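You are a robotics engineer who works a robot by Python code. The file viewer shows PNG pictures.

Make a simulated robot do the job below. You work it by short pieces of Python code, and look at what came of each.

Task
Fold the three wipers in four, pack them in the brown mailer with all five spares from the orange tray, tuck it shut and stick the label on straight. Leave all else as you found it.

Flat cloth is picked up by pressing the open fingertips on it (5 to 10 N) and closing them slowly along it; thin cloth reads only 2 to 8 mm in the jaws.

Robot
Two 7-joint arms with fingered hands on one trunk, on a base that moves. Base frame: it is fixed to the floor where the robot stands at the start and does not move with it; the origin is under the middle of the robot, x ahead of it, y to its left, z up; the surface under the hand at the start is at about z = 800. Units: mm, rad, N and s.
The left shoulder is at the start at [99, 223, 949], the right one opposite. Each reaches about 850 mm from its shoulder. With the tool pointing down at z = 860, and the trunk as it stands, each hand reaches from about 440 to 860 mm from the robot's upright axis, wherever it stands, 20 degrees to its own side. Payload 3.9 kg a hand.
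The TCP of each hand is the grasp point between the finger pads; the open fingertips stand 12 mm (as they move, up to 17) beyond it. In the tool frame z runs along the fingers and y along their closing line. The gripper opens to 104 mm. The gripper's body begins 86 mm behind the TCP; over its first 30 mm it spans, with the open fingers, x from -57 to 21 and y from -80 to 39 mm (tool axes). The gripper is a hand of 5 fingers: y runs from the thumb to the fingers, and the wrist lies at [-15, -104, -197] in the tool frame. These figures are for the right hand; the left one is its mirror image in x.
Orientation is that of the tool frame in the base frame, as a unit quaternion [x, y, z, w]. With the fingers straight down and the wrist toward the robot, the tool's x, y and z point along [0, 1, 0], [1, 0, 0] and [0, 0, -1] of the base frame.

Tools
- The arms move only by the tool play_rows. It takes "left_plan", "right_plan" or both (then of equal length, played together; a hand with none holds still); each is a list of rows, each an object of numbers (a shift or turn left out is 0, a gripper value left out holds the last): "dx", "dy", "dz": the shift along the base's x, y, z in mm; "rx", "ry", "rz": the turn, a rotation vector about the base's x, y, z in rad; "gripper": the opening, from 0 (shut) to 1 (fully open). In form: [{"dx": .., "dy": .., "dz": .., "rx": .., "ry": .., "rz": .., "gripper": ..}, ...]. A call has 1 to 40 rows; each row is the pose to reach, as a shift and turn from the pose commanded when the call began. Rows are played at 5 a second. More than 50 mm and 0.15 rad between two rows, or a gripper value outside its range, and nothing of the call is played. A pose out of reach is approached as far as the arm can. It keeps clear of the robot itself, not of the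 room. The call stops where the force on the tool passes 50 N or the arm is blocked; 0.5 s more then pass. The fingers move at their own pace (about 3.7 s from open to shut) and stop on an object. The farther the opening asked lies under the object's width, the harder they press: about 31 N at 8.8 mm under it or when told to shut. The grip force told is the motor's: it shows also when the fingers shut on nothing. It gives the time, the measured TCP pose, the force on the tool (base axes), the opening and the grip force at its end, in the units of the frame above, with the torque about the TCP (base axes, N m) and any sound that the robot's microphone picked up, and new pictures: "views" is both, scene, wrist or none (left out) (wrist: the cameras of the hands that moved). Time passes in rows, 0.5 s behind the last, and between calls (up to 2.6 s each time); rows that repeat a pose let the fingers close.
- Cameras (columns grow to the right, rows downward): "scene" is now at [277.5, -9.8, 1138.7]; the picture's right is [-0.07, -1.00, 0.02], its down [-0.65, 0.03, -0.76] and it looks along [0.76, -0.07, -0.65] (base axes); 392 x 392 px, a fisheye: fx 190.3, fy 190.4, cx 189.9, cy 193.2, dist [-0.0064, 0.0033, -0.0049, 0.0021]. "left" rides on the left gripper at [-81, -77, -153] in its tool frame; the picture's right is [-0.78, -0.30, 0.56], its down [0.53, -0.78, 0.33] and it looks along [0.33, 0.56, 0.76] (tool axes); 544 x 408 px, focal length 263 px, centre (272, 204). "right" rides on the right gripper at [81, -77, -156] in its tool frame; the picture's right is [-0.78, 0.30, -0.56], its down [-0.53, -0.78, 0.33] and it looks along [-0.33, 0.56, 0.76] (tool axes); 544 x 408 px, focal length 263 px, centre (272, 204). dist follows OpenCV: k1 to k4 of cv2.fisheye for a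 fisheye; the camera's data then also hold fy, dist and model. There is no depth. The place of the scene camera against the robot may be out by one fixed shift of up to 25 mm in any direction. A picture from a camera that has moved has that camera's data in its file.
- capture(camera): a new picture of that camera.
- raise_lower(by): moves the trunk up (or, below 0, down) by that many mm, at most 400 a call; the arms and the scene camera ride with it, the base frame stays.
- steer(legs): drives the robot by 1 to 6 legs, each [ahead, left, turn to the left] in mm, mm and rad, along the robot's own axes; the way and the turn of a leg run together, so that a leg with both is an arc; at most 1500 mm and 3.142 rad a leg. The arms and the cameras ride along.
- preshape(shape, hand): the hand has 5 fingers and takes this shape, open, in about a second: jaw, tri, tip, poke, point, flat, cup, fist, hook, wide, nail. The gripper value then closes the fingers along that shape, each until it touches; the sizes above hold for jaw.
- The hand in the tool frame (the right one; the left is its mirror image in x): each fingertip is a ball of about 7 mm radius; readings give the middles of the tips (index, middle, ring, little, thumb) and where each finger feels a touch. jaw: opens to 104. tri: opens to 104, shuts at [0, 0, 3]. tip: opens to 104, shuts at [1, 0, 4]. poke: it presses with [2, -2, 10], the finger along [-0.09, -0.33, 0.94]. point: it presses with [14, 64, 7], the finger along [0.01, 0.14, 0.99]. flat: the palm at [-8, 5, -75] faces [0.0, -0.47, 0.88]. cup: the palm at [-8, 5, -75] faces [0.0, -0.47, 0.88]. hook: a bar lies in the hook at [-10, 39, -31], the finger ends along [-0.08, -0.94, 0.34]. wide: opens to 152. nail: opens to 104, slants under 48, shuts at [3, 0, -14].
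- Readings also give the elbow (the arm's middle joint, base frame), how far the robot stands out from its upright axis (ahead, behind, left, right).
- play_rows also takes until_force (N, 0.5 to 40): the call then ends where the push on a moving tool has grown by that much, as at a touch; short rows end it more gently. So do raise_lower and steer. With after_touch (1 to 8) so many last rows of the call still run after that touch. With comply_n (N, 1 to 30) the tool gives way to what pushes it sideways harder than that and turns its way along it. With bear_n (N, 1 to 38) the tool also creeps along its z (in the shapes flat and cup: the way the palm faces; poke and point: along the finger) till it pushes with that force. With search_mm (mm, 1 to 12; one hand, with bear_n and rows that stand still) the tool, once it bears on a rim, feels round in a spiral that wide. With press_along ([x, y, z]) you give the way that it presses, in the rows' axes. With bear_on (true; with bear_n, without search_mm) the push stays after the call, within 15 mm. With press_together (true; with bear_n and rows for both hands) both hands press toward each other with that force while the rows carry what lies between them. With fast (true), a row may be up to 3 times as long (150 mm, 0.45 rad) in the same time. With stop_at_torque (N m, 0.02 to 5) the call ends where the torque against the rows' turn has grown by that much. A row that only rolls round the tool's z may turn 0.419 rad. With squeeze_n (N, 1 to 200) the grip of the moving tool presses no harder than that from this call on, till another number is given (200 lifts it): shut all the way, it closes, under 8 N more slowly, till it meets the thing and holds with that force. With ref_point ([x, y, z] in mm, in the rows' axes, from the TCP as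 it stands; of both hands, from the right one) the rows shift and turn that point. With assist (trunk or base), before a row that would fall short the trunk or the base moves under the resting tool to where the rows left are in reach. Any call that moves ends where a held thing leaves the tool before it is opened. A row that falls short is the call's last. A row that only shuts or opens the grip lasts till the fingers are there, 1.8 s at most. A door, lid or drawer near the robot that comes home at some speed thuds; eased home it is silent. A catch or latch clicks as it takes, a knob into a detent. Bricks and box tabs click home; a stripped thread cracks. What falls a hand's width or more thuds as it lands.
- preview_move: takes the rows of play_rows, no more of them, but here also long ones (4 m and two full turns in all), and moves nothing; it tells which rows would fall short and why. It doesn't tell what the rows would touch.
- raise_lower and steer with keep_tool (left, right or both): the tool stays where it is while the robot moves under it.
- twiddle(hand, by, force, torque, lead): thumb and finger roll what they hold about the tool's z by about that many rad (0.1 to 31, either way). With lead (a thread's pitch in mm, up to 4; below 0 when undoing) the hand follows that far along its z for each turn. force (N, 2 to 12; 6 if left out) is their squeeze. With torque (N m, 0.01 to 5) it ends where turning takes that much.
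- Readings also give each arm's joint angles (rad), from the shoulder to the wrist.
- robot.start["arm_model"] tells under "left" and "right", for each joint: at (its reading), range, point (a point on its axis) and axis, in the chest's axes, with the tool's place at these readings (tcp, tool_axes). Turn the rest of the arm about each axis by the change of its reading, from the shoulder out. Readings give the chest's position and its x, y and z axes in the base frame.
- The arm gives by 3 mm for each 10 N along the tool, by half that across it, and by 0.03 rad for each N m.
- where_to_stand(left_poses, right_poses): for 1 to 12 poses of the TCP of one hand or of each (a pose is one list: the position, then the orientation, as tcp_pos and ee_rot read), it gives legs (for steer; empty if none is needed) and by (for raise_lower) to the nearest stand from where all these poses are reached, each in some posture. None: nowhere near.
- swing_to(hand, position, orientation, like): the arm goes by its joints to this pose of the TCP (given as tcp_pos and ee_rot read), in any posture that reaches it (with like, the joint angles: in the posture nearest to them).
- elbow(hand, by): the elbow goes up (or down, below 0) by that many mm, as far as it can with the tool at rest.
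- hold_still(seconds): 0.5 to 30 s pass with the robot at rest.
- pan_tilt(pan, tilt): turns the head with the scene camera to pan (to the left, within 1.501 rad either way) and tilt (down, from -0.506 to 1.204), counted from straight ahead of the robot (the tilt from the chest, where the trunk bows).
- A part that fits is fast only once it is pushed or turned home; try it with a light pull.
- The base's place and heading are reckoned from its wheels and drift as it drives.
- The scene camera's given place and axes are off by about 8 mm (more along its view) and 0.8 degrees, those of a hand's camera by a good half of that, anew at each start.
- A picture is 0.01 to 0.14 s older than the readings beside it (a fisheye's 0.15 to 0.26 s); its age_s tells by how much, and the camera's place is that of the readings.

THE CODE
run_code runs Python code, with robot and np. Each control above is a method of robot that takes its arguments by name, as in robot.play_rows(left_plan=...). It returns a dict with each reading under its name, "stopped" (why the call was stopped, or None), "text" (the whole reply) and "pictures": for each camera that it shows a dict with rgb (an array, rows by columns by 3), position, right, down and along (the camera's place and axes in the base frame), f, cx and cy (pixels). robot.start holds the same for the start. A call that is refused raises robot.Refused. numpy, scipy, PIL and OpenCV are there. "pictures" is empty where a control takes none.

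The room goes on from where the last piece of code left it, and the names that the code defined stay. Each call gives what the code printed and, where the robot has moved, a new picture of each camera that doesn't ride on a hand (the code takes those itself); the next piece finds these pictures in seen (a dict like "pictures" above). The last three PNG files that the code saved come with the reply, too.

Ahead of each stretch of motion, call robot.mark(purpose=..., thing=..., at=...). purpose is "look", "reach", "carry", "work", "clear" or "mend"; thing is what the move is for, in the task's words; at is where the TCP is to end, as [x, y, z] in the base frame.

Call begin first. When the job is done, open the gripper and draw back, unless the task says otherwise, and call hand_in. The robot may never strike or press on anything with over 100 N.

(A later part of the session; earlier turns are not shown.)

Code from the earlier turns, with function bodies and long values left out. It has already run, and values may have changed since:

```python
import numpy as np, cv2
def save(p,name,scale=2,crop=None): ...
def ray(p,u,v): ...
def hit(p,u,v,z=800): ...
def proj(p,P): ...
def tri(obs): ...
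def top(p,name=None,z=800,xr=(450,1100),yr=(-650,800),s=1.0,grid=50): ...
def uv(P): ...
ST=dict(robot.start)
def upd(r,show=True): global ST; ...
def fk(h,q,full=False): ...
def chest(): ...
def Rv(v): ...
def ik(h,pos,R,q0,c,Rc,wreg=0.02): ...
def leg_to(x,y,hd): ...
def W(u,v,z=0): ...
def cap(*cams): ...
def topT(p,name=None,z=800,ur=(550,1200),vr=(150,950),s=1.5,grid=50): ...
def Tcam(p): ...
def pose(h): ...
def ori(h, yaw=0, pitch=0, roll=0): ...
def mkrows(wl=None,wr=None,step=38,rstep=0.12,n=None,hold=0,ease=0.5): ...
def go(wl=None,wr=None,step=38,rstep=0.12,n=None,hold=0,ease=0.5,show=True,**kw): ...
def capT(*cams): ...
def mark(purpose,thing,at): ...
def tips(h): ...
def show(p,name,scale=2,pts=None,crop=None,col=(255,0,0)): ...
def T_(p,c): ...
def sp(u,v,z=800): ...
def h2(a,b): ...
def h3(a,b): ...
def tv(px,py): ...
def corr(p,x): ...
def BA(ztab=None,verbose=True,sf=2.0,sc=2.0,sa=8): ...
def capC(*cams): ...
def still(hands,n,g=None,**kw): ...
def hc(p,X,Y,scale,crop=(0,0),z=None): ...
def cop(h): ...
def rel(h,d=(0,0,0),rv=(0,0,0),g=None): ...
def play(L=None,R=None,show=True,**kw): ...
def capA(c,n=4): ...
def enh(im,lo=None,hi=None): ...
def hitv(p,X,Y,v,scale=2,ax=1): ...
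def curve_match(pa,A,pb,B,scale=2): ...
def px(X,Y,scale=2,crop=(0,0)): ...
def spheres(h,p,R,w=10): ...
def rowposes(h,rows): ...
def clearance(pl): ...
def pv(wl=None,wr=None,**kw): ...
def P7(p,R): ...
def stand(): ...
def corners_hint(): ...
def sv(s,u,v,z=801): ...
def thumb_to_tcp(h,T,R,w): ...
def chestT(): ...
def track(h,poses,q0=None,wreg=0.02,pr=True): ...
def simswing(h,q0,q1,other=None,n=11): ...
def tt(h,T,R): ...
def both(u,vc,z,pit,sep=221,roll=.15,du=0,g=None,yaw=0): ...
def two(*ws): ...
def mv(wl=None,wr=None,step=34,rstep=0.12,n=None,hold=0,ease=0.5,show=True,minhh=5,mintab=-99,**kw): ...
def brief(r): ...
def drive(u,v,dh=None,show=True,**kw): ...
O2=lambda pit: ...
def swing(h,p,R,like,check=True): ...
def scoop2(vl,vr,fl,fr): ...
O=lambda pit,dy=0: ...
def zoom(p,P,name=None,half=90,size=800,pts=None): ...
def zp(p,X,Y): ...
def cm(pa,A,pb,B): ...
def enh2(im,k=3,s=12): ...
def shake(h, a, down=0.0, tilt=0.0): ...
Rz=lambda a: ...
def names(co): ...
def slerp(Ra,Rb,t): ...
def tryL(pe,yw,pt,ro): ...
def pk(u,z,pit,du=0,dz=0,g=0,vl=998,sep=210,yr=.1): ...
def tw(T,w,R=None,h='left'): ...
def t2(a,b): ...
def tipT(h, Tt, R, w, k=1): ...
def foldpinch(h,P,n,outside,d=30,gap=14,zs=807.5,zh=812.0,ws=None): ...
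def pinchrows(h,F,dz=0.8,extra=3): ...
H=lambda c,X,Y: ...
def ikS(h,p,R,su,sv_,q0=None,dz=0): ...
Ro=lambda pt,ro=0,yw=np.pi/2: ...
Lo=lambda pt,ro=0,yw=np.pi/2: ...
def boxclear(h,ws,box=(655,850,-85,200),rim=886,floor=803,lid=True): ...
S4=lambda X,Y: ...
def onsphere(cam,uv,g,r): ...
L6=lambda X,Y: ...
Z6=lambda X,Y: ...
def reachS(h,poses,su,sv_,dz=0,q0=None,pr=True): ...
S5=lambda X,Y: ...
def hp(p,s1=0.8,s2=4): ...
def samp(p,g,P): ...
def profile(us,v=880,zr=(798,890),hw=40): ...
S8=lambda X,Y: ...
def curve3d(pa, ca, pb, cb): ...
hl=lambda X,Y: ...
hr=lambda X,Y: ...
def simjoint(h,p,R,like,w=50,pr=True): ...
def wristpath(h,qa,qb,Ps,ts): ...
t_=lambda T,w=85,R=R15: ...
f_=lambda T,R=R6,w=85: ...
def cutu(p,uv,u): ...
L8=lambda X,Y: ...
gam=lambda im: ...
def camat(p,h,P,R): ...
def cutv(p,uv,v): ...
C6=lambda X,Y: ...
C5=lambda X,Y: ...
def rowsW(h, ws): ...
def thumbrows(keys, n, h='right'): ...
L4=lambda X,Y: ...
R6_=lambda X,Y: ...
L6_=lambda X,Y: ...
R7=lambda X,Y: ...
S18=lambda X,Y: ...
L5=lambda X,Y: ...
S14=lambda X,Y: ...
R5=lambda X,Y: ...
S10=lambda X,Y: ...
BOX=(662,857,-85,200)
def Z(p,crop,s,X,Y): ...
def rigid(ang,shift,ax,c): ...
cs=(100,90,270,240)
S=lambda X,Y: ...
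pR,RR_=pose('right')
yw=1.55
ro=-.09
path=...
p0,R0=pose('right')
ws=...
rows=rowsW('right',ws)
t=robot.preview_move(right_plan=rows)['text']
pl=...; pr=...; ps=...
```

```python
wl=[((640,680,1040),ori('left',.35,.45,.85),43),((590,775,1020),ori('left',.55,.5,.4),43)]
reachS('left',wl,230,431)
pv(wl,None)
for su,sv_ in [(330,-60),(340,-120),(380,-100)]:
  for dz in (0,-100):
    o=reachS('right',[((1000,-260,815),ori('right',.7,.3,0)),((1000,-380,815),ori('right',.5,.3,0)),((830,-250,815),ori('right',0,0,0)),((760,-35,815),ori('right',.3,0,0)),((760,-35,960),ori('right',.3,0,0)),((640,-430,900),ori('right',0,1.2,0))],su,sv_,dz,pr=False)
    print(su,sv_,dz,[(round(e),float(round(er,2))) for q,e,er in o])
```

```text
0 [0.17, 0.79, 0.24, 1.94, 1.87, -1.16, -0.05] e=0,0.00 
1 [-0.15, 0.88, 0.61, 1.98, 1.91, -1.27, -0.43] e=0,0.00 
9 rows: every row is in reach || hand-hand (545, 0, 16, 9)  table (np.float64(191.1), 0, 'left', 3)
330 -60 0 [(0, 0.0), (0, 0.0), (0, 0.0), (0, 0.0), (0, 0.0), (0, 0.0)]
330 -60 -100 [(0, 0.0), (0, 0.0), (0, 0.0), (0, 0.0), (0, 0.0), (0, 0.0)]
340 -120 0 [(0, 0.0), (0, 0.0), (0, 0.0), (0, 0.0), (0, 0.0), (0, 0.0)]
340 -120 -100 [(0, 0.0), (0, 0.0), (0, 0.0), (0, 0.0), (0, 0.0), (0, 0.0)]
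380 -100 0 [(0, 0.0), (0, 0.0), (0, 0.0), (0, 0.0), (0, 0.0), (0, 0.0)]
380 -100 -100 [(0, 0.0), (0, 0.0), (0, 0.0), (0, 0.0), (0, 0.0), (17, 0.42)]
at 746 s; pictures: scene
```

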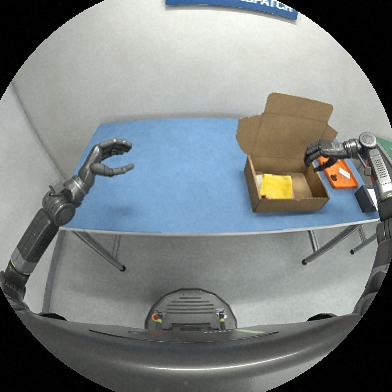

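```python
mark('clear','mailer',wl[-1][0])
mv(wl,None)
mark('reach','spares in the orange tray',(839,-483,958))
drive(330,-60)
ps,pl,pr=capC('scene','left','right')
show(ps,'a.png',2.5); show(pl,'b.png',2); show(pr,'c.png',2)
```

```text
9 rows hand-hand (545, 0, 16, 9)  table (np.float64(191.1), 0, 'left', 3)
t=748.6 stopped=None
 L uvz[ 589.94  776.7  1019.5 ] z^[0.17, -0.56, -0.81] y^[0.75, -0.47, 0.48] F[-0.03  0.2  -0.4 ] w=43.9 g=0.1 q=[1.3, 1.8, -1.5, 2.0, -0.3, 0.7, 2.0]
 R uvz[739.22   8.82 958.7 ] z^[0.16, 0.24, -0.96] y^[0.25, 0.93, 0.28] F[ 0.88 -0.47  0.1 ] w=27.2 g=0.1 q=[1.0, 1.1, -0.7, 1.0, 2.0, -1.5, -1.5]
t=751.8 stopped=None
 L uvz[ 689.52  287.68 1018.7 ] z^[0.17, -0.56, -0.81] y^[0.75, -0.46, 0.48] F[ 0.17  0.23 -0.5 ] w=43.9 g=0.3 q=[1.3, 1.8, -1.5, 2.0, -0.3, 0.7, 2.0]
 R uvz[ 840.88 -479.87  959.5 ] z^[0.16, 0.24, -0.96] y^[0.25, 0.93, 0.28] F[ 0.75 -0.28  0.  ] w=27.2 g=0.0 q=[1.0, 1.1, -0.7, 1.0, 2.0, -1.5, -1.5]
stand (array([330.47, -58.83,   0.  ]), 0.01200000000000001)
at 752 s; pictures: scene, a.png, b.png, c.png
```

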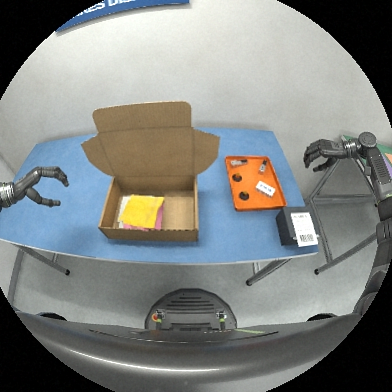

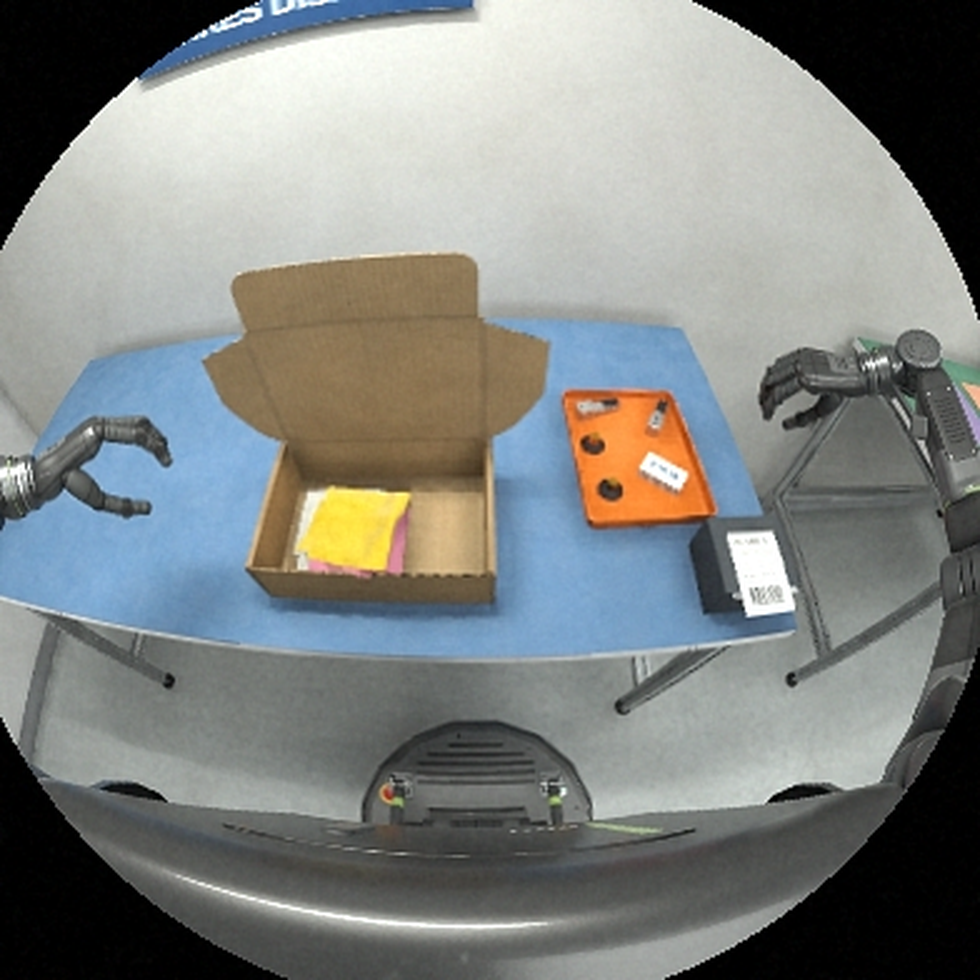

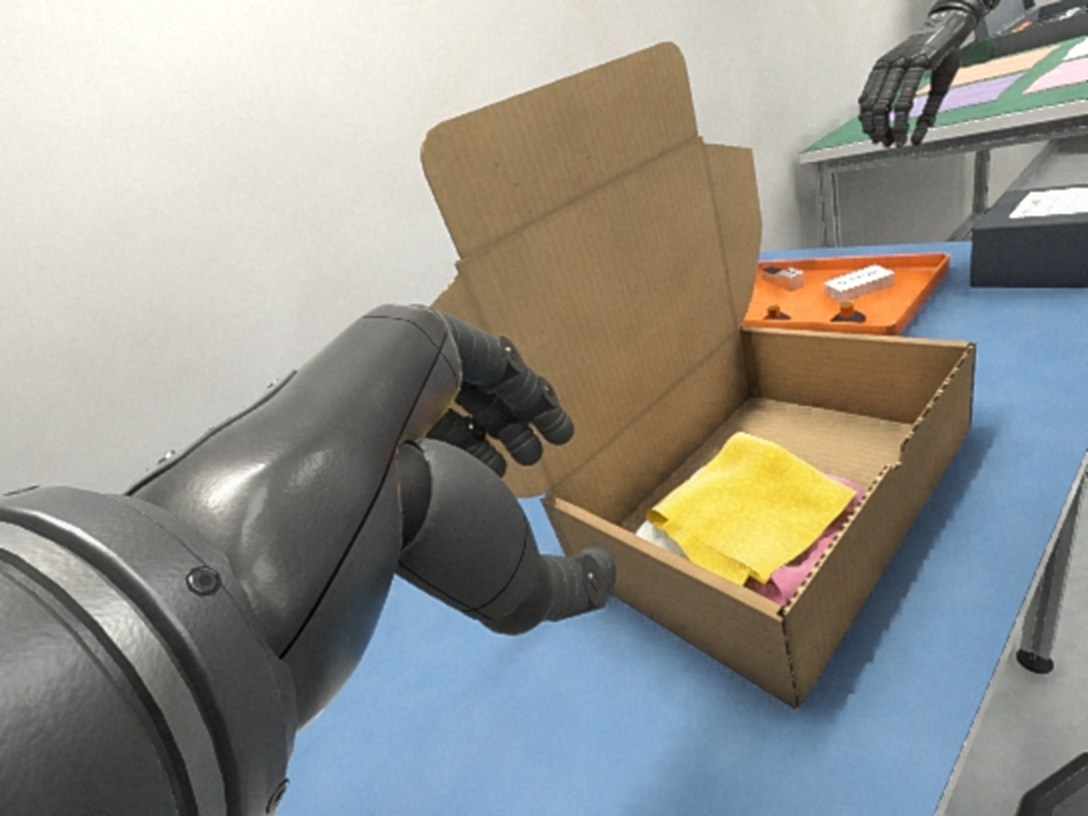

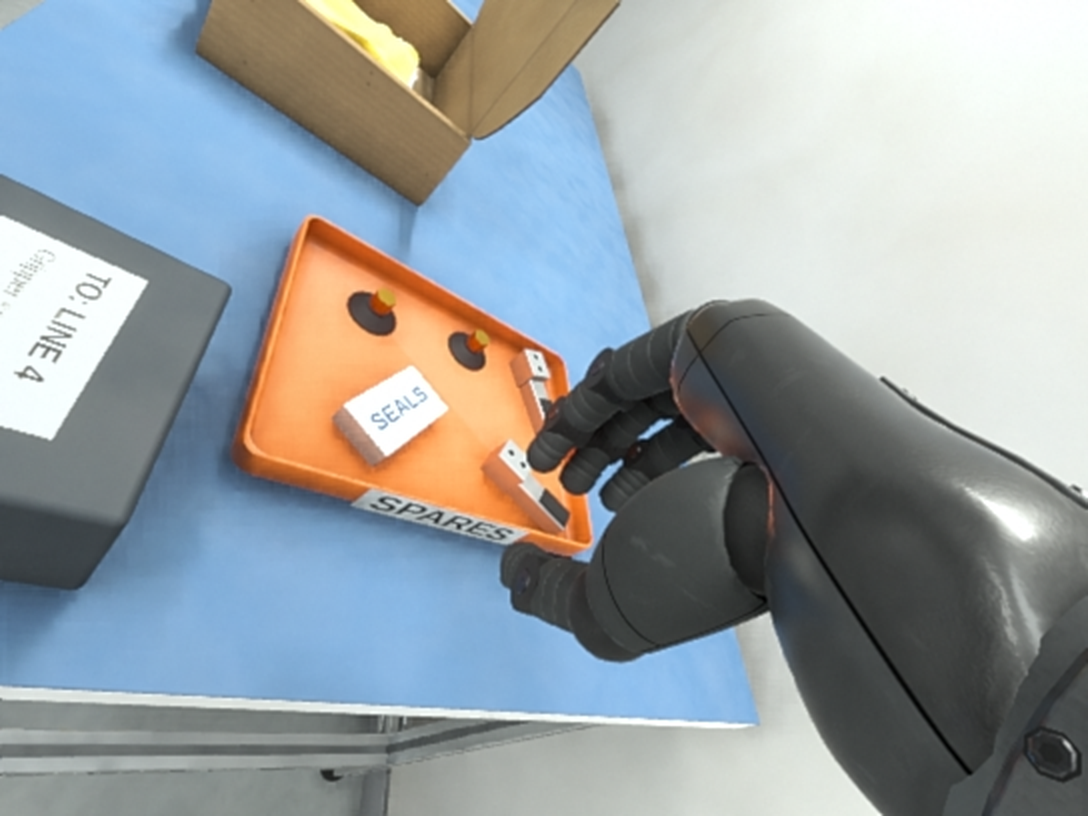

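```python
ps,pl,pr=capA('scene',4),capA('left',3),capA('right',3)
PS1,PL1,PR1=ps,pl,pr
cS=(215,145,325,255); cL=(365,115,485,175); cR=(110,100,310,290)
show(ps,'a.png',9,crop=cS); show(pl,'b.png',9,crop=cL); show(pr,'c.png',5.5,crop=cR)
```

```text
at 752 s; pictures: a.png, b.png, c.png
```

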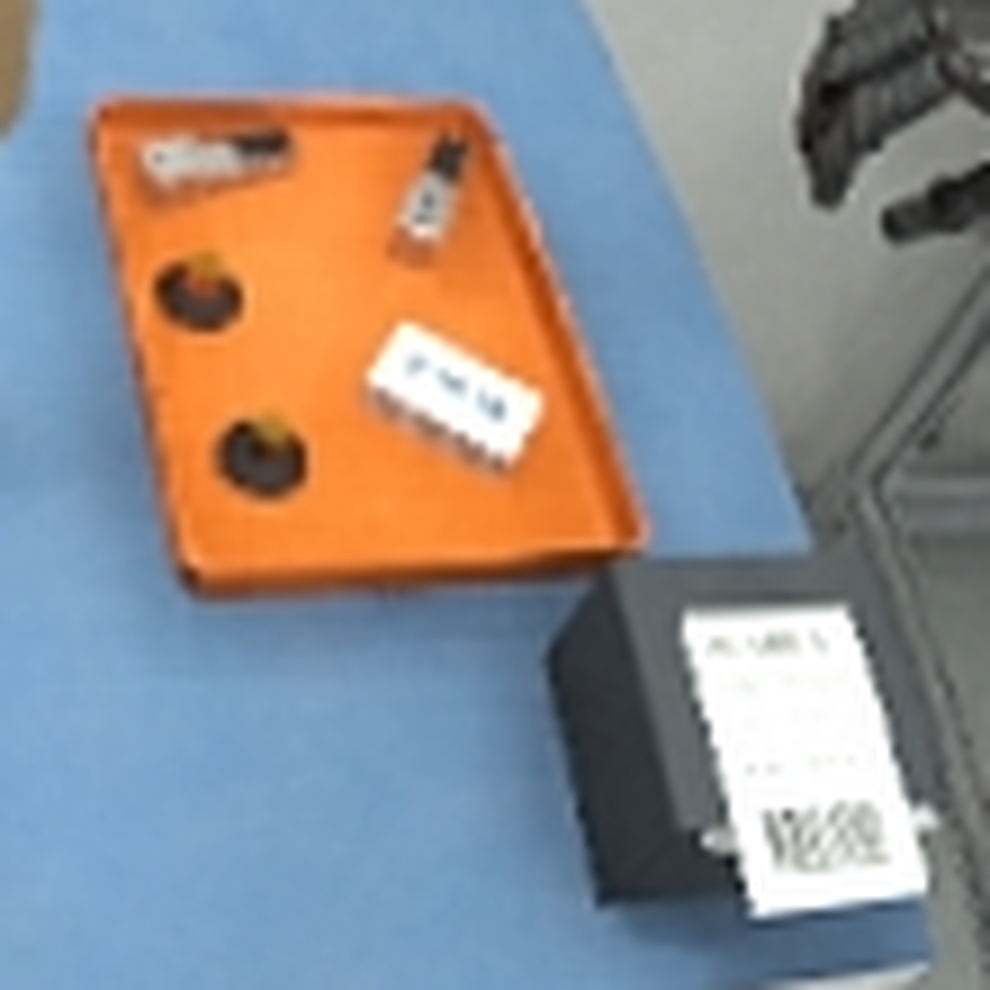

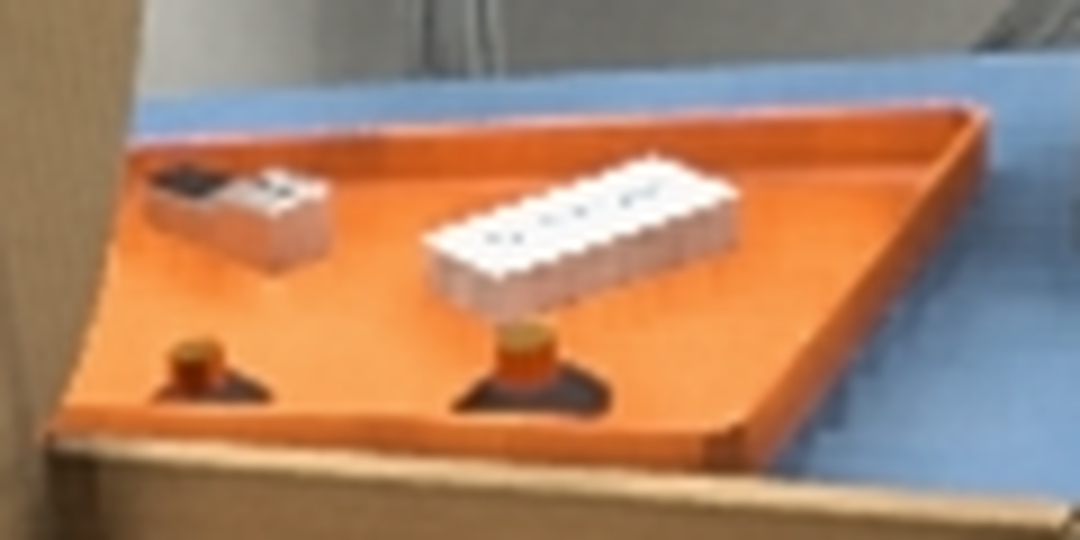

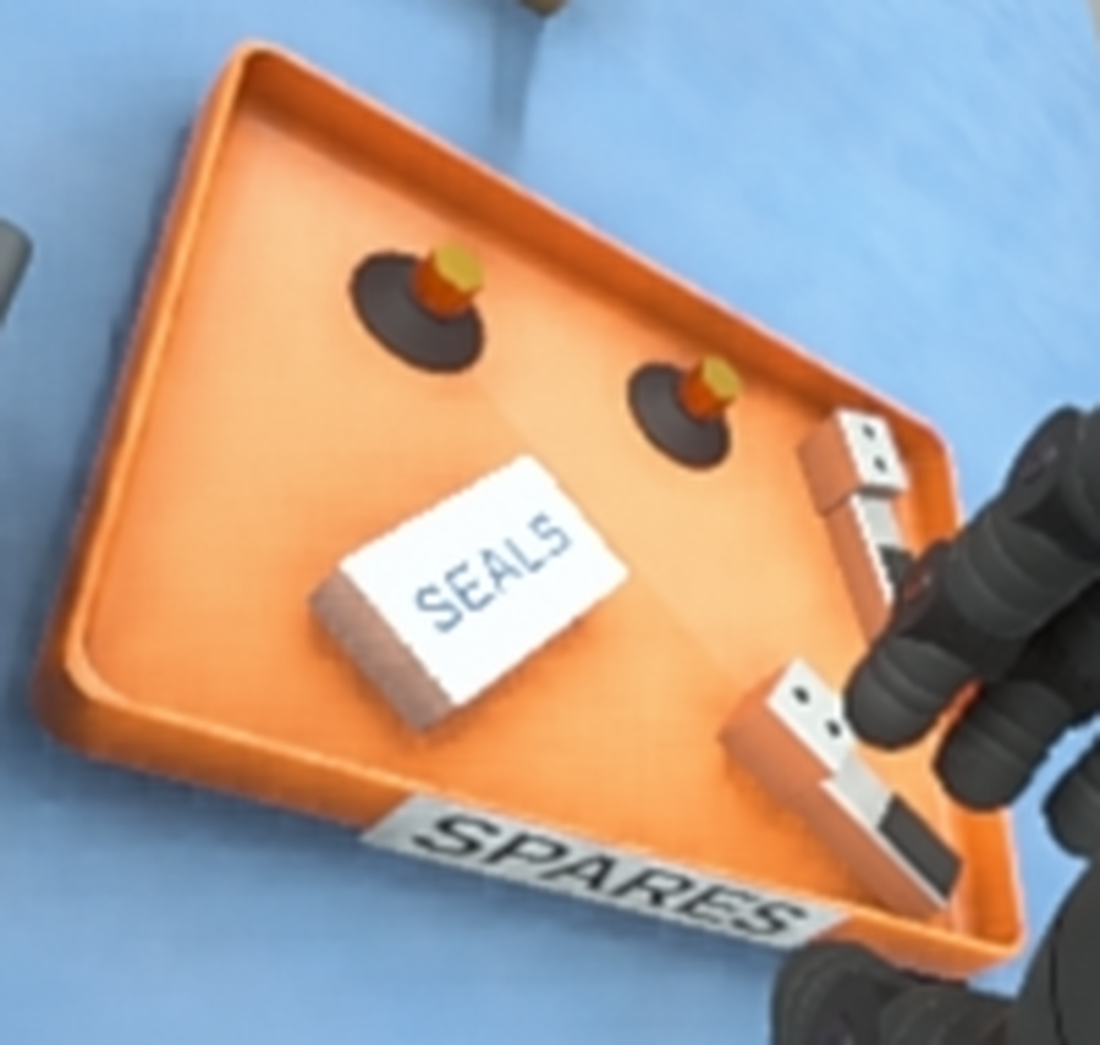

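```python
S=lambda X,Y:(PS1,*Z(PS1,cS,9,X,Y)); L_=lambda X,Y:(PL1,*Z(PL1,cL,9,X,Y)); R_=lambda X,Y:(PR1,*Z(PR1,cR,5.5,X,Y))
F={ 'cup1top':[S(273,428),L_(526,336),R_(457,266)], 'cup2top':[S(208,265),L_(196,350),R_(718,377)],
 'cartonA':[S(403,320),L_(422,238),R_(527,455)][:0] or [S(403,320),L_(422,238),R_(630,573)],
 'cartonB':[S(366,378),L_(497,280),R_(527,455)], 'cartonC':[S(512,463),L_(742,190),R_(338,566)], 'cartonD':[S(545,400),L_(652,153),R_(456,707)],
 'f2a':[L_(272,215),R_(797,658)],'f2b':[L_(330,190),R_(764,697)],'f2c':[L_(148,180),R_(962,860)],
 'f1a':[S(146,150),R_(875,412)],'f1b':[S(152,180),R_(835,410)],
 'trayNR':[S(645,540),L_(982,110),R_(75,685)],'trayNL':[S(182,565),L_(735,425),R_(245,45)],'trayFL':[S(95,105),R_(940,435)],'trayFR':[S(470,98),R_(1015,945)]}
for k_,o in F.items():
    p_,r_=tri(o); print(k_,np.round(p_,1),np.round(r_,1))
top(PR1,'a.png',820,(740,1080),(-460,-170),3,50); top(PS1,'b.png',820,(740,1080),(-460,-170),3,50); top(PR1,'c.png',804,(740,1080),(-460,-170),3,50)
```

```text
cup1top [ 829.6 -257.6  825.9] [1.2 1.1 1. ]
cup2top [ 917.1 -243.9  825.7] [0.9 0.8 0.6]
cartonA [ 890.8 -329.6  821.8] [1.1 1.  0.7]
cartonB [ 858.7 -305.3  820.4] [1.4 0.8 0.7]
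cartonC [ 815.4 -362.4  821.1] [1.4 1.2 0.8]
cartonD [ 847.7 -387.   822.1] [1.5 1.9 1.5]
f2a [ 942.4 -339.2  826.9] [0.7 0.7]
f2b [ 931.1 -356.3  827.1] [0.1 0.2]
f2c [1008.4 -380.1  821.9] [0.2 0.2]
f1a [ 981.8 -223.9  830.3] [0.9 0.9]
f1b [ 969.1 -225.9  823.9] [0.9 0.9]
trayNR [ 772.8 -411.9  823.7] [1.6 0.6 1. ]
trayNL [ 765.3 -214.   823.5] [4.4 3.7 3.1]
trayFL [1021.3 -206.4  822.8] [0.3 0.3]
trayFR [1032.1 -400.3  822.1] [3. 3.]
at 752 s; pictures: a.png, b.png, c.png
```

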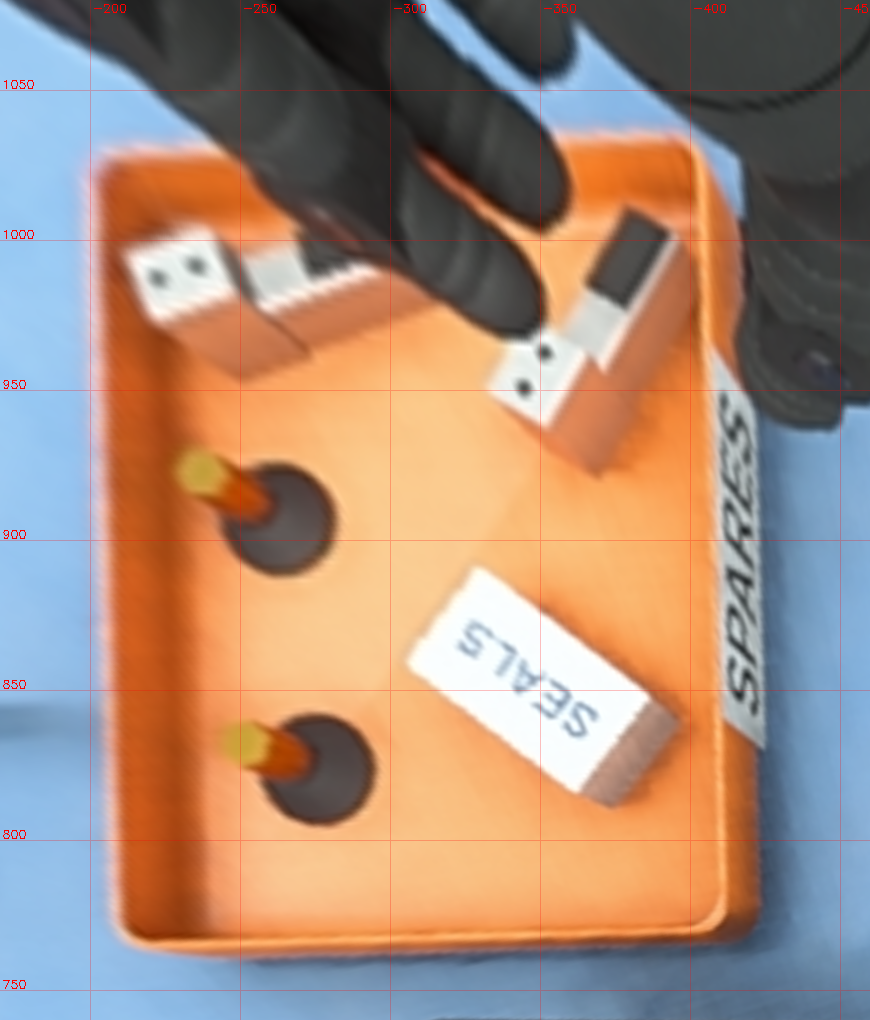

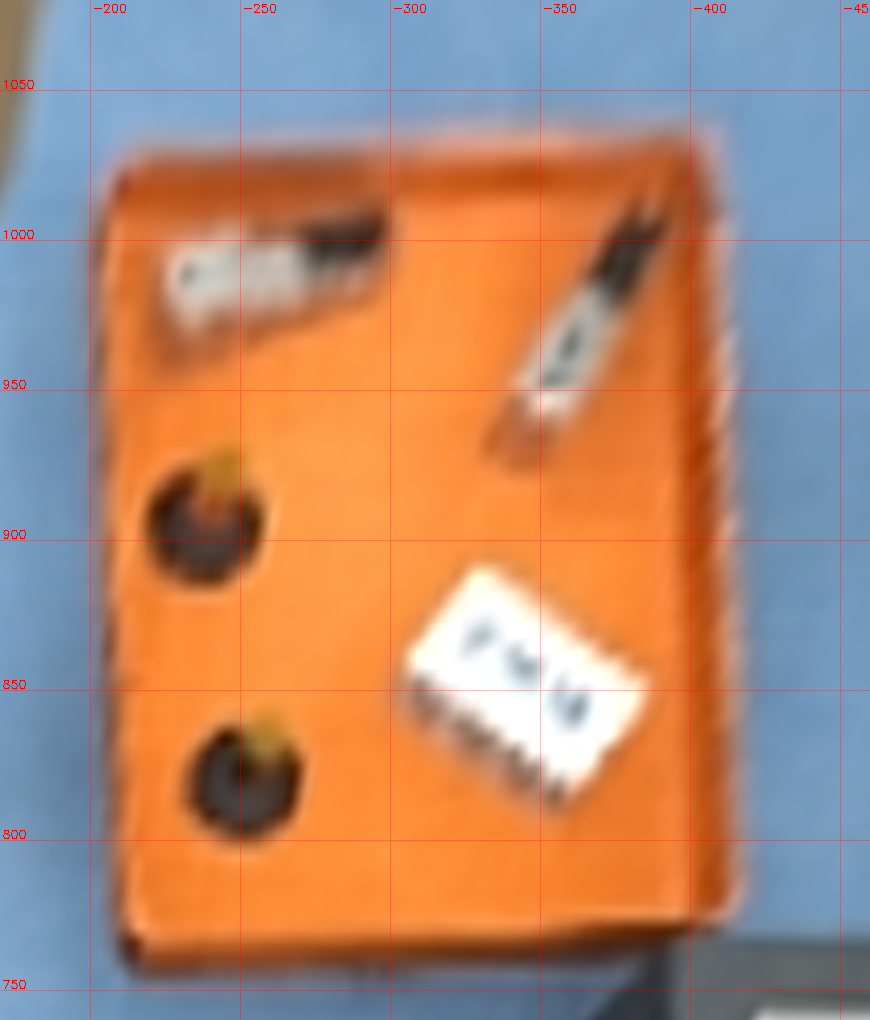

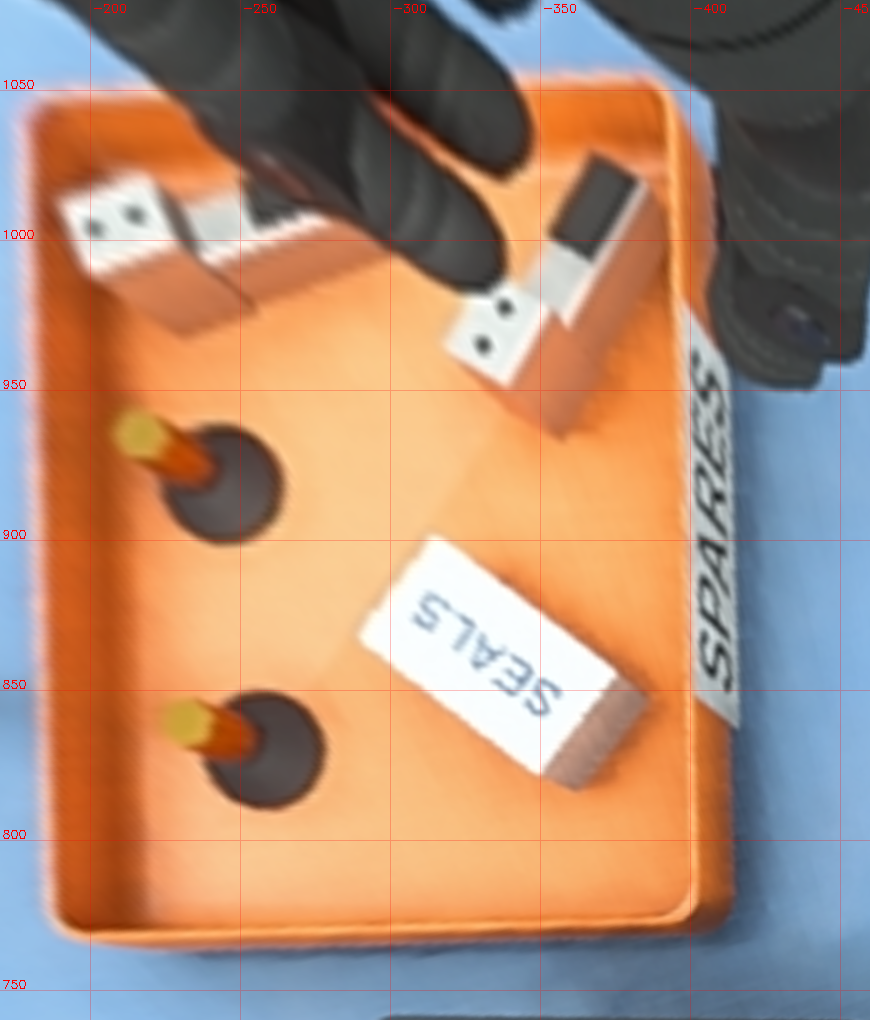

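```python
for nm,pts in dict(f1head=[(835,410),(875,412),(905,488),(860,485)],f2head=[(797,658),(764,697),(832,770),(858,735)]).items():
    print(nm,[np.round(hit(*R_(*q),827)[:2]).tolist() for q in pts])
print('f2tip',[np.round(hit(*R_(*q),821)[:2]).tolist() for q in [(962,860),(950,905),(895,793),(877,832),(822,780)]])
print('f1 thin',[np.round(hit(*R_(*q),821)[:2]).tolist() for q in [(850,492),(888,497),(890,603),(878,545)]], 'scene tip',[np.round(hit(*S(*q),821)[:2]).tolist() for q in [(282,125),(292,155),(146,150),(152,180)]])
show(PS1,'a.png',6.5,crop=(75,95,230,250)); show(PL1,'b.png',3,crop=(200,10,500,365)); show(PR1,'c.png',4.5,crop=(85,0,325,115))
```

```text
f1head [[965.0, -231.0], [984.0, -220.0], [995.0, -249.0], [974.0, -259.0]]
f2head [[943.0, -339.0], [931.0, -356.0], [954.0, -371.0], [965.0, -356.0]]
f2tip [[1010.0, -379.0], [1003.0, -395.0], [984.0, -365.0], [976.0, -380.0], [956.0, -370.0]]
f1 thin [[975.0, -257.0], [993.0, -250.0], [989.0, -296.0], [986.0, -274.0]] scene tip [[1012.0, -297.0], [992.0, -298.0], [993.0, -227.0], [973.0, -227.0]]
at 752 s; pictures: a.png, b.png, c.png
```

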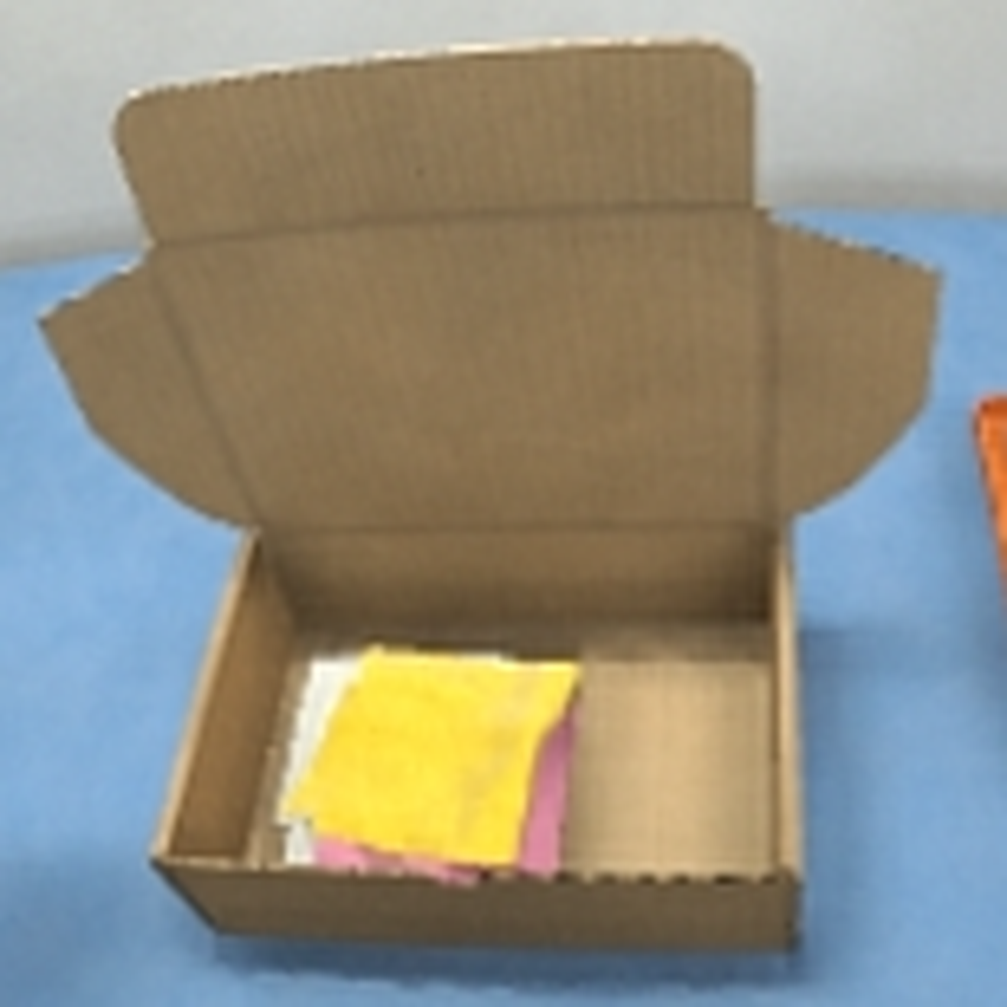

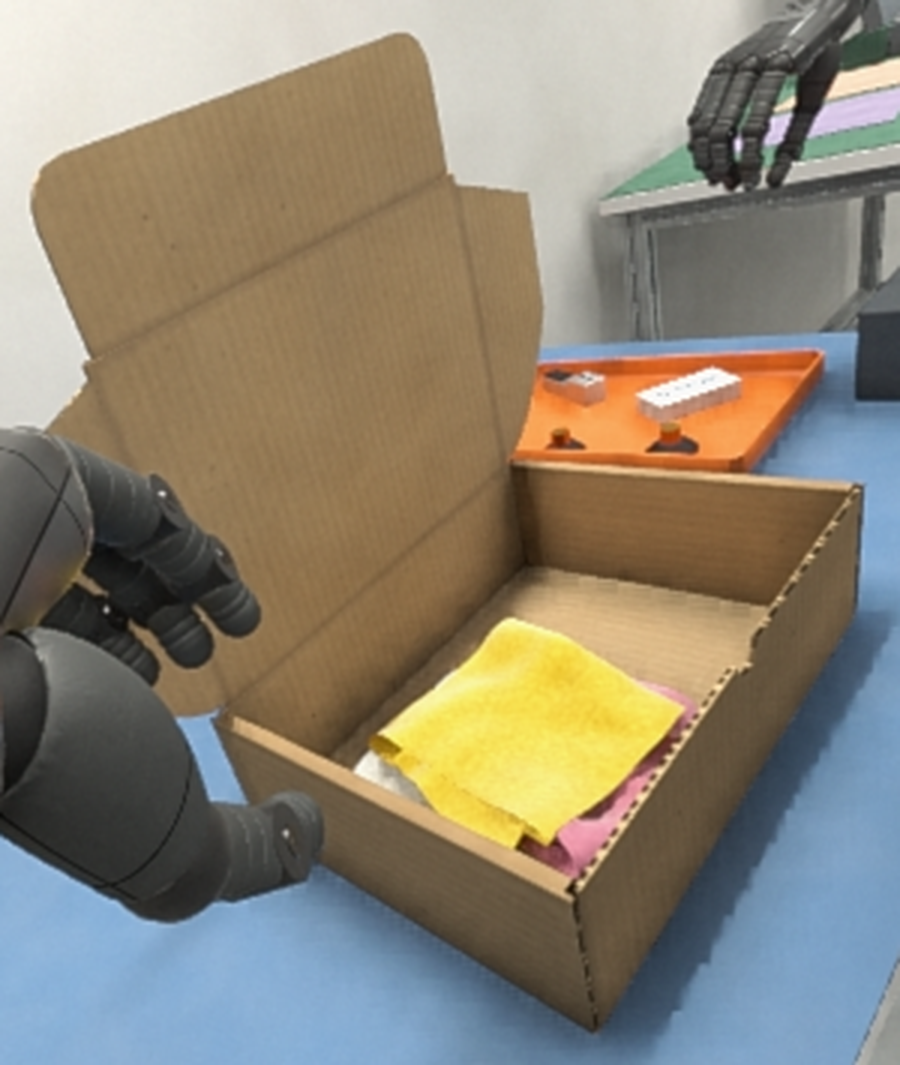

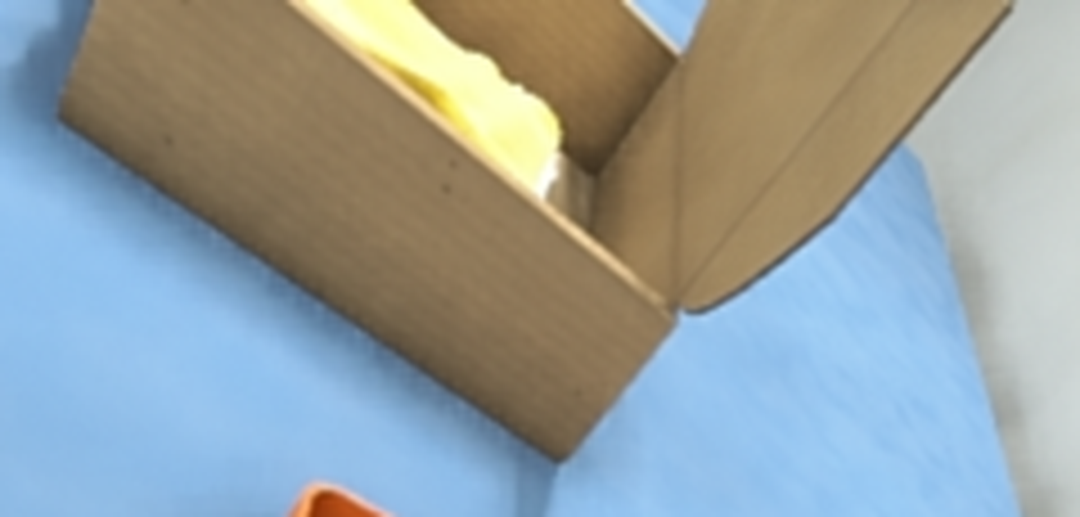

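```python
S2=lambda X,Y:(PS1,*Z(PS1,(75,95),6.5,X,Y)); L2=lambda X,Y:(PL1,*Z(PL1,(200,10),3,X,Y)); R2=lambda X,Y:(PR1,*Z(PR1,(85,0),4.5,X,Y))
F={'rimFL':[S2(150,858),L2(573,893)],'botFL':[S2(220,932),L2(594,1032)],'rimFR':[S2(803,878),L2(864,485)],'botFR':[S2(797,948),L2(857,605),R2(58,118)],
 'rimBR':[S2(790,527),L2(512,460),R2(678,318)],'rimBL':[S2(248,530),L2(217,718),R2(682,52)],'floorBR':[S2(772,622),L2(528,566)],'floorBL':[S2(295,625),R2(596,177)],
 'lidTL':[S2(150,250),L2(87,362)],'lidTR':[S2(772,208),L2(453,175)],'dustRtip':[S2(943,272),L2(528,194)],'dustRmid':[S2(928,400),L2(543,305),R2(1012,8)],'dustLtip':[S2(38,320)],
 'tuckTL':[S2(122,102),L2(42,168)],'tuckTR':[S2(742,52),L2(418,40)],
 'yelBR':[S2(581,661),L2(508,617)],'yelFR':[S2(516,863),L2(683,708)],'yelBL':[S2(372,647),L2(375,736)],'yelFL':[S2(283,812),L2(515,848)],'yelFL2':[S2(318,835),L2(548,845)]}
for k_,o in F.items():
    if len(o)>1: p_,r_=tri(o); print(k_,np.round(p_,1),np.round(r_,1))
print('botBR',hit(*R2(560,464),800.2),'botFR',hit(*R2(58,118),800.2),hit(*L2(857,605),800.2),'botFL',hit(*L2(594,1032),800.2))
```

```text
rimFL [655.7 216.4 891.3] [0.3 0.3]
botFL [657.8 216.1 802.9] [0.2 0.2]
rimFR [656.4 -80.5 887.1] [0.3 0.3]
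botFR [658.  -83.3 804.9] [3.  3.  2.5]
rimBR [856.8 -80.1 886.2] [2.3 1.5 1.7]
rimBL [856.5 215.2 887.1] [1.  1.  0.5]
floorBR [852.4 -70.4 805.5] [1.3 1.3]
floorBL [856.3 213.5 803.4] [1. 1.]
lidTL [ 852.5  203.4 1081.9] [1.7 1.7]
lidTR [ 854.3  -68.  1081.1] [0.5 0.5]
dustRtip [ 854.1 -140.7 1049. ] [1.1 1.1]
dustRmid [ 846.3 -132.  1008. ] [19.  28.2 43. ]
tuckTL [ 850.3  190.3 1156.5] [0.1 0.1]
tuckTR [ 853.1  -56.8 1152.6] [1.1 1.1]
yelBR [801.6  30.  840.8] [0.6 0.6]
yelFR [690.2  55.1 830.3] [0.1 0.1]
yelBL [815.2 148.2 835.1] [0.5 0.5]
yelFL [710.  177.3 838.7] [0.6 0.6]
yelFL2 [704.5 160.8 826.7] [0. 0.]
botBR [858.72 -79.2  800.2 ] botFR [658.41 -79.83 800.2 ] [659.58 -94.43 800.2 ] botFL [658.81 214.94 800.2 ]
at 752 s; pictures: none, as the robot has not moved
```

```python
OBS=[((657,660),(-80,216),(800,887),'front'),((657,858),(208,216),(800,887),'left'),((657,858),(-80,-72),(800,887),'right'),((852,858),(-80,216),(800,1158),'back'),((851,857),(-142,278),(888,1082),'dust'),((625,755),(-490,-365),(800,885),'printer')]
def cl2(h,p,R,w,obs=None):
    C_,r_=spheres(h,np.array(p,float),R,w); best={}
    for a,b,c3,nm in (obs or OBS):
        q=np.stack([np.clip(C_[:,0],*a),np.clip(C_[:,1],*b),np.clip(C_[:,2],*c3)],1); d=np.linalg.norm(q-C_,axis=1)-r_
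        best[nm]=(round(float(d.min())),int(d.argmin()))
    return dict(sorted(best.items(),key=lambda kv:kv[1][0])[:3])
for yw_,pt_,ro_,w_ in [(0,0,0,30),(0,.3,0,30),(0,.3,-.2,30),(0,-.25,0,30),(0,0,0,52),(0,-.2,0,52),(0,.15,0,52),(1.57,0,0,24),(1.57,-.25,0,24),(1.57,-.25,.2,24),(.8,0,0,24),(.8,-.25,0,24)]:
    R=ori('right',yw_,pt_,ro_); s=''
    for v_ in (10,-5,-20,-35):
        us=[u_ for u_ in range(670,850,2) if list(cl2('right',(u_,v_,819),R,w_).values())[0][0]>=5]
        s+=f' v{v_}:'+(f'{us[0]}-{us[-1]}' if us else '--')
    print((yw_,pt_,ro_,w_),s)
```

```text
(0, 0, 0, 30)  v10:728-802 v-5:728-802 v-20:-- v-35:--
(0, 0.3, 0, 30)  v10:770-814 v-5:770-814 v-20:-- v-35:--
(0, 0.3, -0.2, 30)  v10:770-812 v-5:770-812 v-20:770-812 v-35:--
(0, -0.25, 0, 30)  v10:710-788 v-5:710-788 v-20:-- v-35:--
(0, 0, 0, 52)  v10:730-790 v-5:730-790 v-20:-- v-35:--
(0, -0.2, 0, 52)  v10:716-784 v-5:716-784 v-20:-- v-35:--
(0, 0.15, 0, 52)  v10:740-796 v-5:740-796 v-20:-- v-35:--
(1.57, 0, 0, 24)  v10:686-776 v-5:686-776 v-20:-- v-35:--
(1.57, -0.25, 0, 24)  v10:688-776 v-5:688-776 v-20:688-776 v-35:--
(1.57, -0.25, 0.2, 24)  v10:680-736 v-5:680-736 v-20:680-736 v-35:--
(0.8, 0, 0, 24)  v10:710-786 v-5:710-786 v-20:-- v-35:--
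(0.8, -0.25, 0, 24)  v10:698-774 v-5:698-774 v-20:698-774 v-35:--
at 752 s; pictures: none, as the robot has not moved
```

```python
a2=np.array([1006.5-937,-387+347.5]); a2/=np.linalg.norm(a2); G2=np.r_[np.array([937,-347.5])+27*a2,817.5]; yaw2=np.arctan2(a2[0],-a2[1]); print(G2,yaw2)
R2g=ori('right',yaw2,.08,0); print(np.round(R2g,2).T)
wr=[((905,-410,925),ori('right',1.15,.18,-.04),38),(G2+[0,0,42],R2g,38)]
reachS('right',wr+[(G2,R2g)],330,-59)
mark('reach','gripper finger (spare)',G2)
mv(None,wr)
pr=capC('right')
ax2=np.array([np.r_[np.array([937,-347.5])+t*a2,827 if t<28 else 821] for t in (0,13,27,40,80)])
show(pr,'a.png',4,crop=(170,170,400,380),pts=ax2)
```

```text
[ 960.47 -360.84  817.5 ] 1.0539775939163287
[[-0.87  0.49  0.  ]
 [ 0.49  0.87  0.08]
 [ 0.04  0.07 -1.  ]]
0 [1.06, 0.85, -0.74, 0.99, 1.81, -1.35, -1.23] e=0,0.00 
1 [1.15, 0.56, -0.76, 0.64, 1.59, -1.27, -1.23] e=0,0.00 
2 [1.11, 0.48, -0.66, 0.49, 1.51, -1.24, -1.36] e=0,0.00 
7 rows hand-hand (647, 6, 12, 7)  table (np.float64(45.2), 6, 'right', 16)
t=754.4 stopped=None
 L uvz[ 690.4  286.6 1018.6] z^[0.17, -0.56, -0.81] y^[0.75, -0.46, 0.48] F[-0.31  0.05 -0.4 ] w=43.9 g=0.0 q=[1.3, 1.8, -1.5, 2.0, -0.3, 0.7, 2.0]
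 R uvz[ 961.76 -362.79  858.1 ] z^[0.04, 0.07, -1.0] y^[0.49, 0.87, 0.08] F[ 0.39 -0.55  0.3 ] w=39.1 g=0.0 q=[1.2, 0.6, -0.8, 0.7, 1.7, -1.2, -1.2]
at 754 s; pictures: scene, a.png
```

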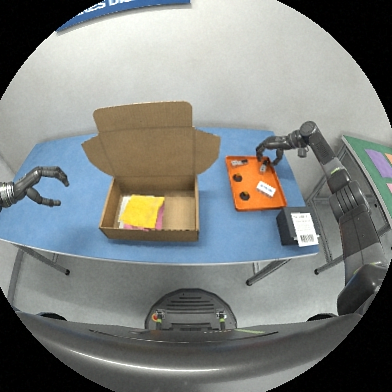

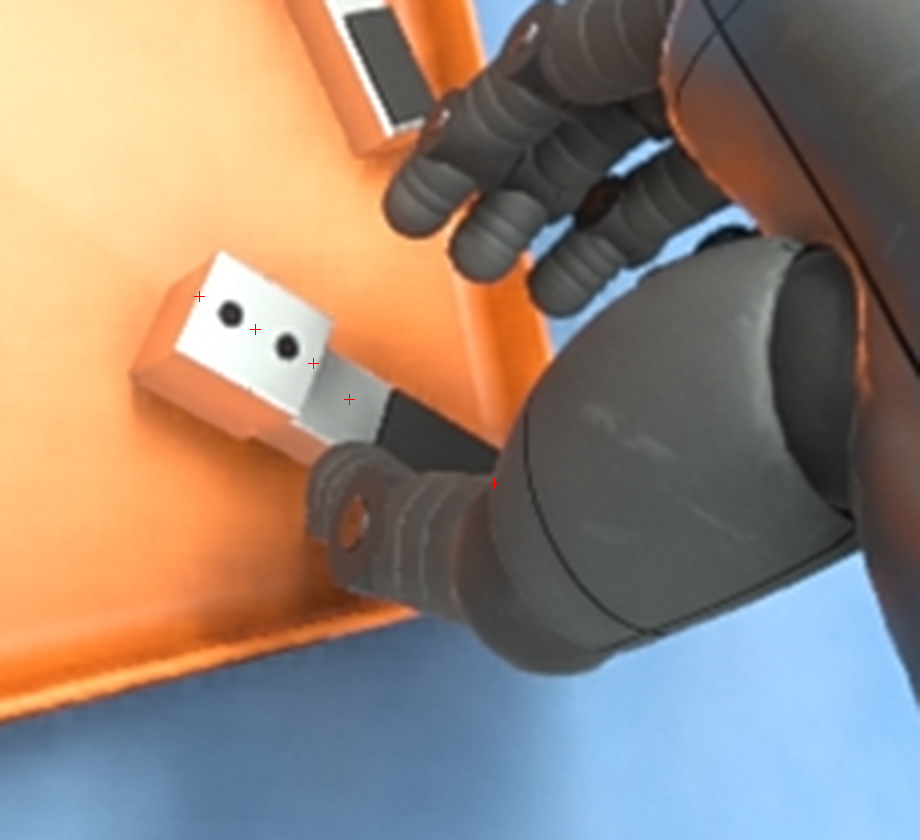

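```python
G2=np.r_[np.array([937.5,-347.5])+14*a2,820]
mark('reach','gripper finger (spare)',G2)
mv(None,[(G2+[2,-1,18],R2g,38),(G2,R2g,38)],step=14)
r=play(None,[rel('right',g=0)],squeeze_n=18); print(np.round(tips('right')),ST['right_touch'])
pr=capC('right'); show(pr,'a.png',4,crop=(170,170,400,380))
```

```text
4 rows hand-hand (641, 1, 12, 7)  table (np.float64(5.7), 3, 'right', 16)
t=755.7 stopped=None
 L uvz[ 690.42  286.5  1018.7 ] z^[0.17, -0.56, -0.81] y^[0.75, -0.46, 0.48] F[-0.06  0.4  -0.1 ] w=43.9 g=0.0 q=[1.3, 1.8, -1.5, 2.0, -0.3, 0.7, 2.0]
 R uvz[ 949.49 -354.42  820.3 ] z^[0.04, 0.07, -1.0] y^[0.5, 0.86, 0.08] F[ 0.13 -0.18  0.1 ] w=39.1 g=0.0 q=[1.1, 0.6, -0.9, 0.7, 1.7, -1.2, -1.2]
t=757.7 stopped=None
 L uvz[ 690.4  286.6 1018.6] z^[0.17, -0.56, -0.81] y^[0.75, -0.46, 0.48] F[-0.24  0.26 -0.2 ] w=43.9 g=0.0 q=[1.3, 1.8, -1.5, 2.0, -0.3, 0.7, 2.0]
 R uvz[ 948.95 -354.2   819.9 ] z^[0.04, 0.07, -1.0] y^[0.5, 0.86, 0.08] F[ 0.59 -0.51  0.4 ] w=14.3 g=18.0 q=[1.1, 0.6, -0.9, 0.7, 1.7, -1.2, -1.2]
  > left_mean force: [0.01, 0.3, -0.28]
  > right_mean force: [0.34, -0.53, 0.37]
  > right_touch: [[5.8, 10.4, 4.0], [-10.8, 7.8, 2.8], [-27.0, 3.7, -0.3], -, [-0.5, -13.3, 2.9]]
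[[ 951. -339.  818.]
 [ 966. -348.  817.]
 [ 977. -360.  821.]
 [ 990. -368.  832.]
 [ 939. -369.  815.]] [[5.8, 10.4, 4.0], [-10.8, 7.8, 2.8], [-27.0, 3.7, -0.3], None, [-0.5, -13.3, 2.9]]
at 758 s; pictures: scene, a.png
```

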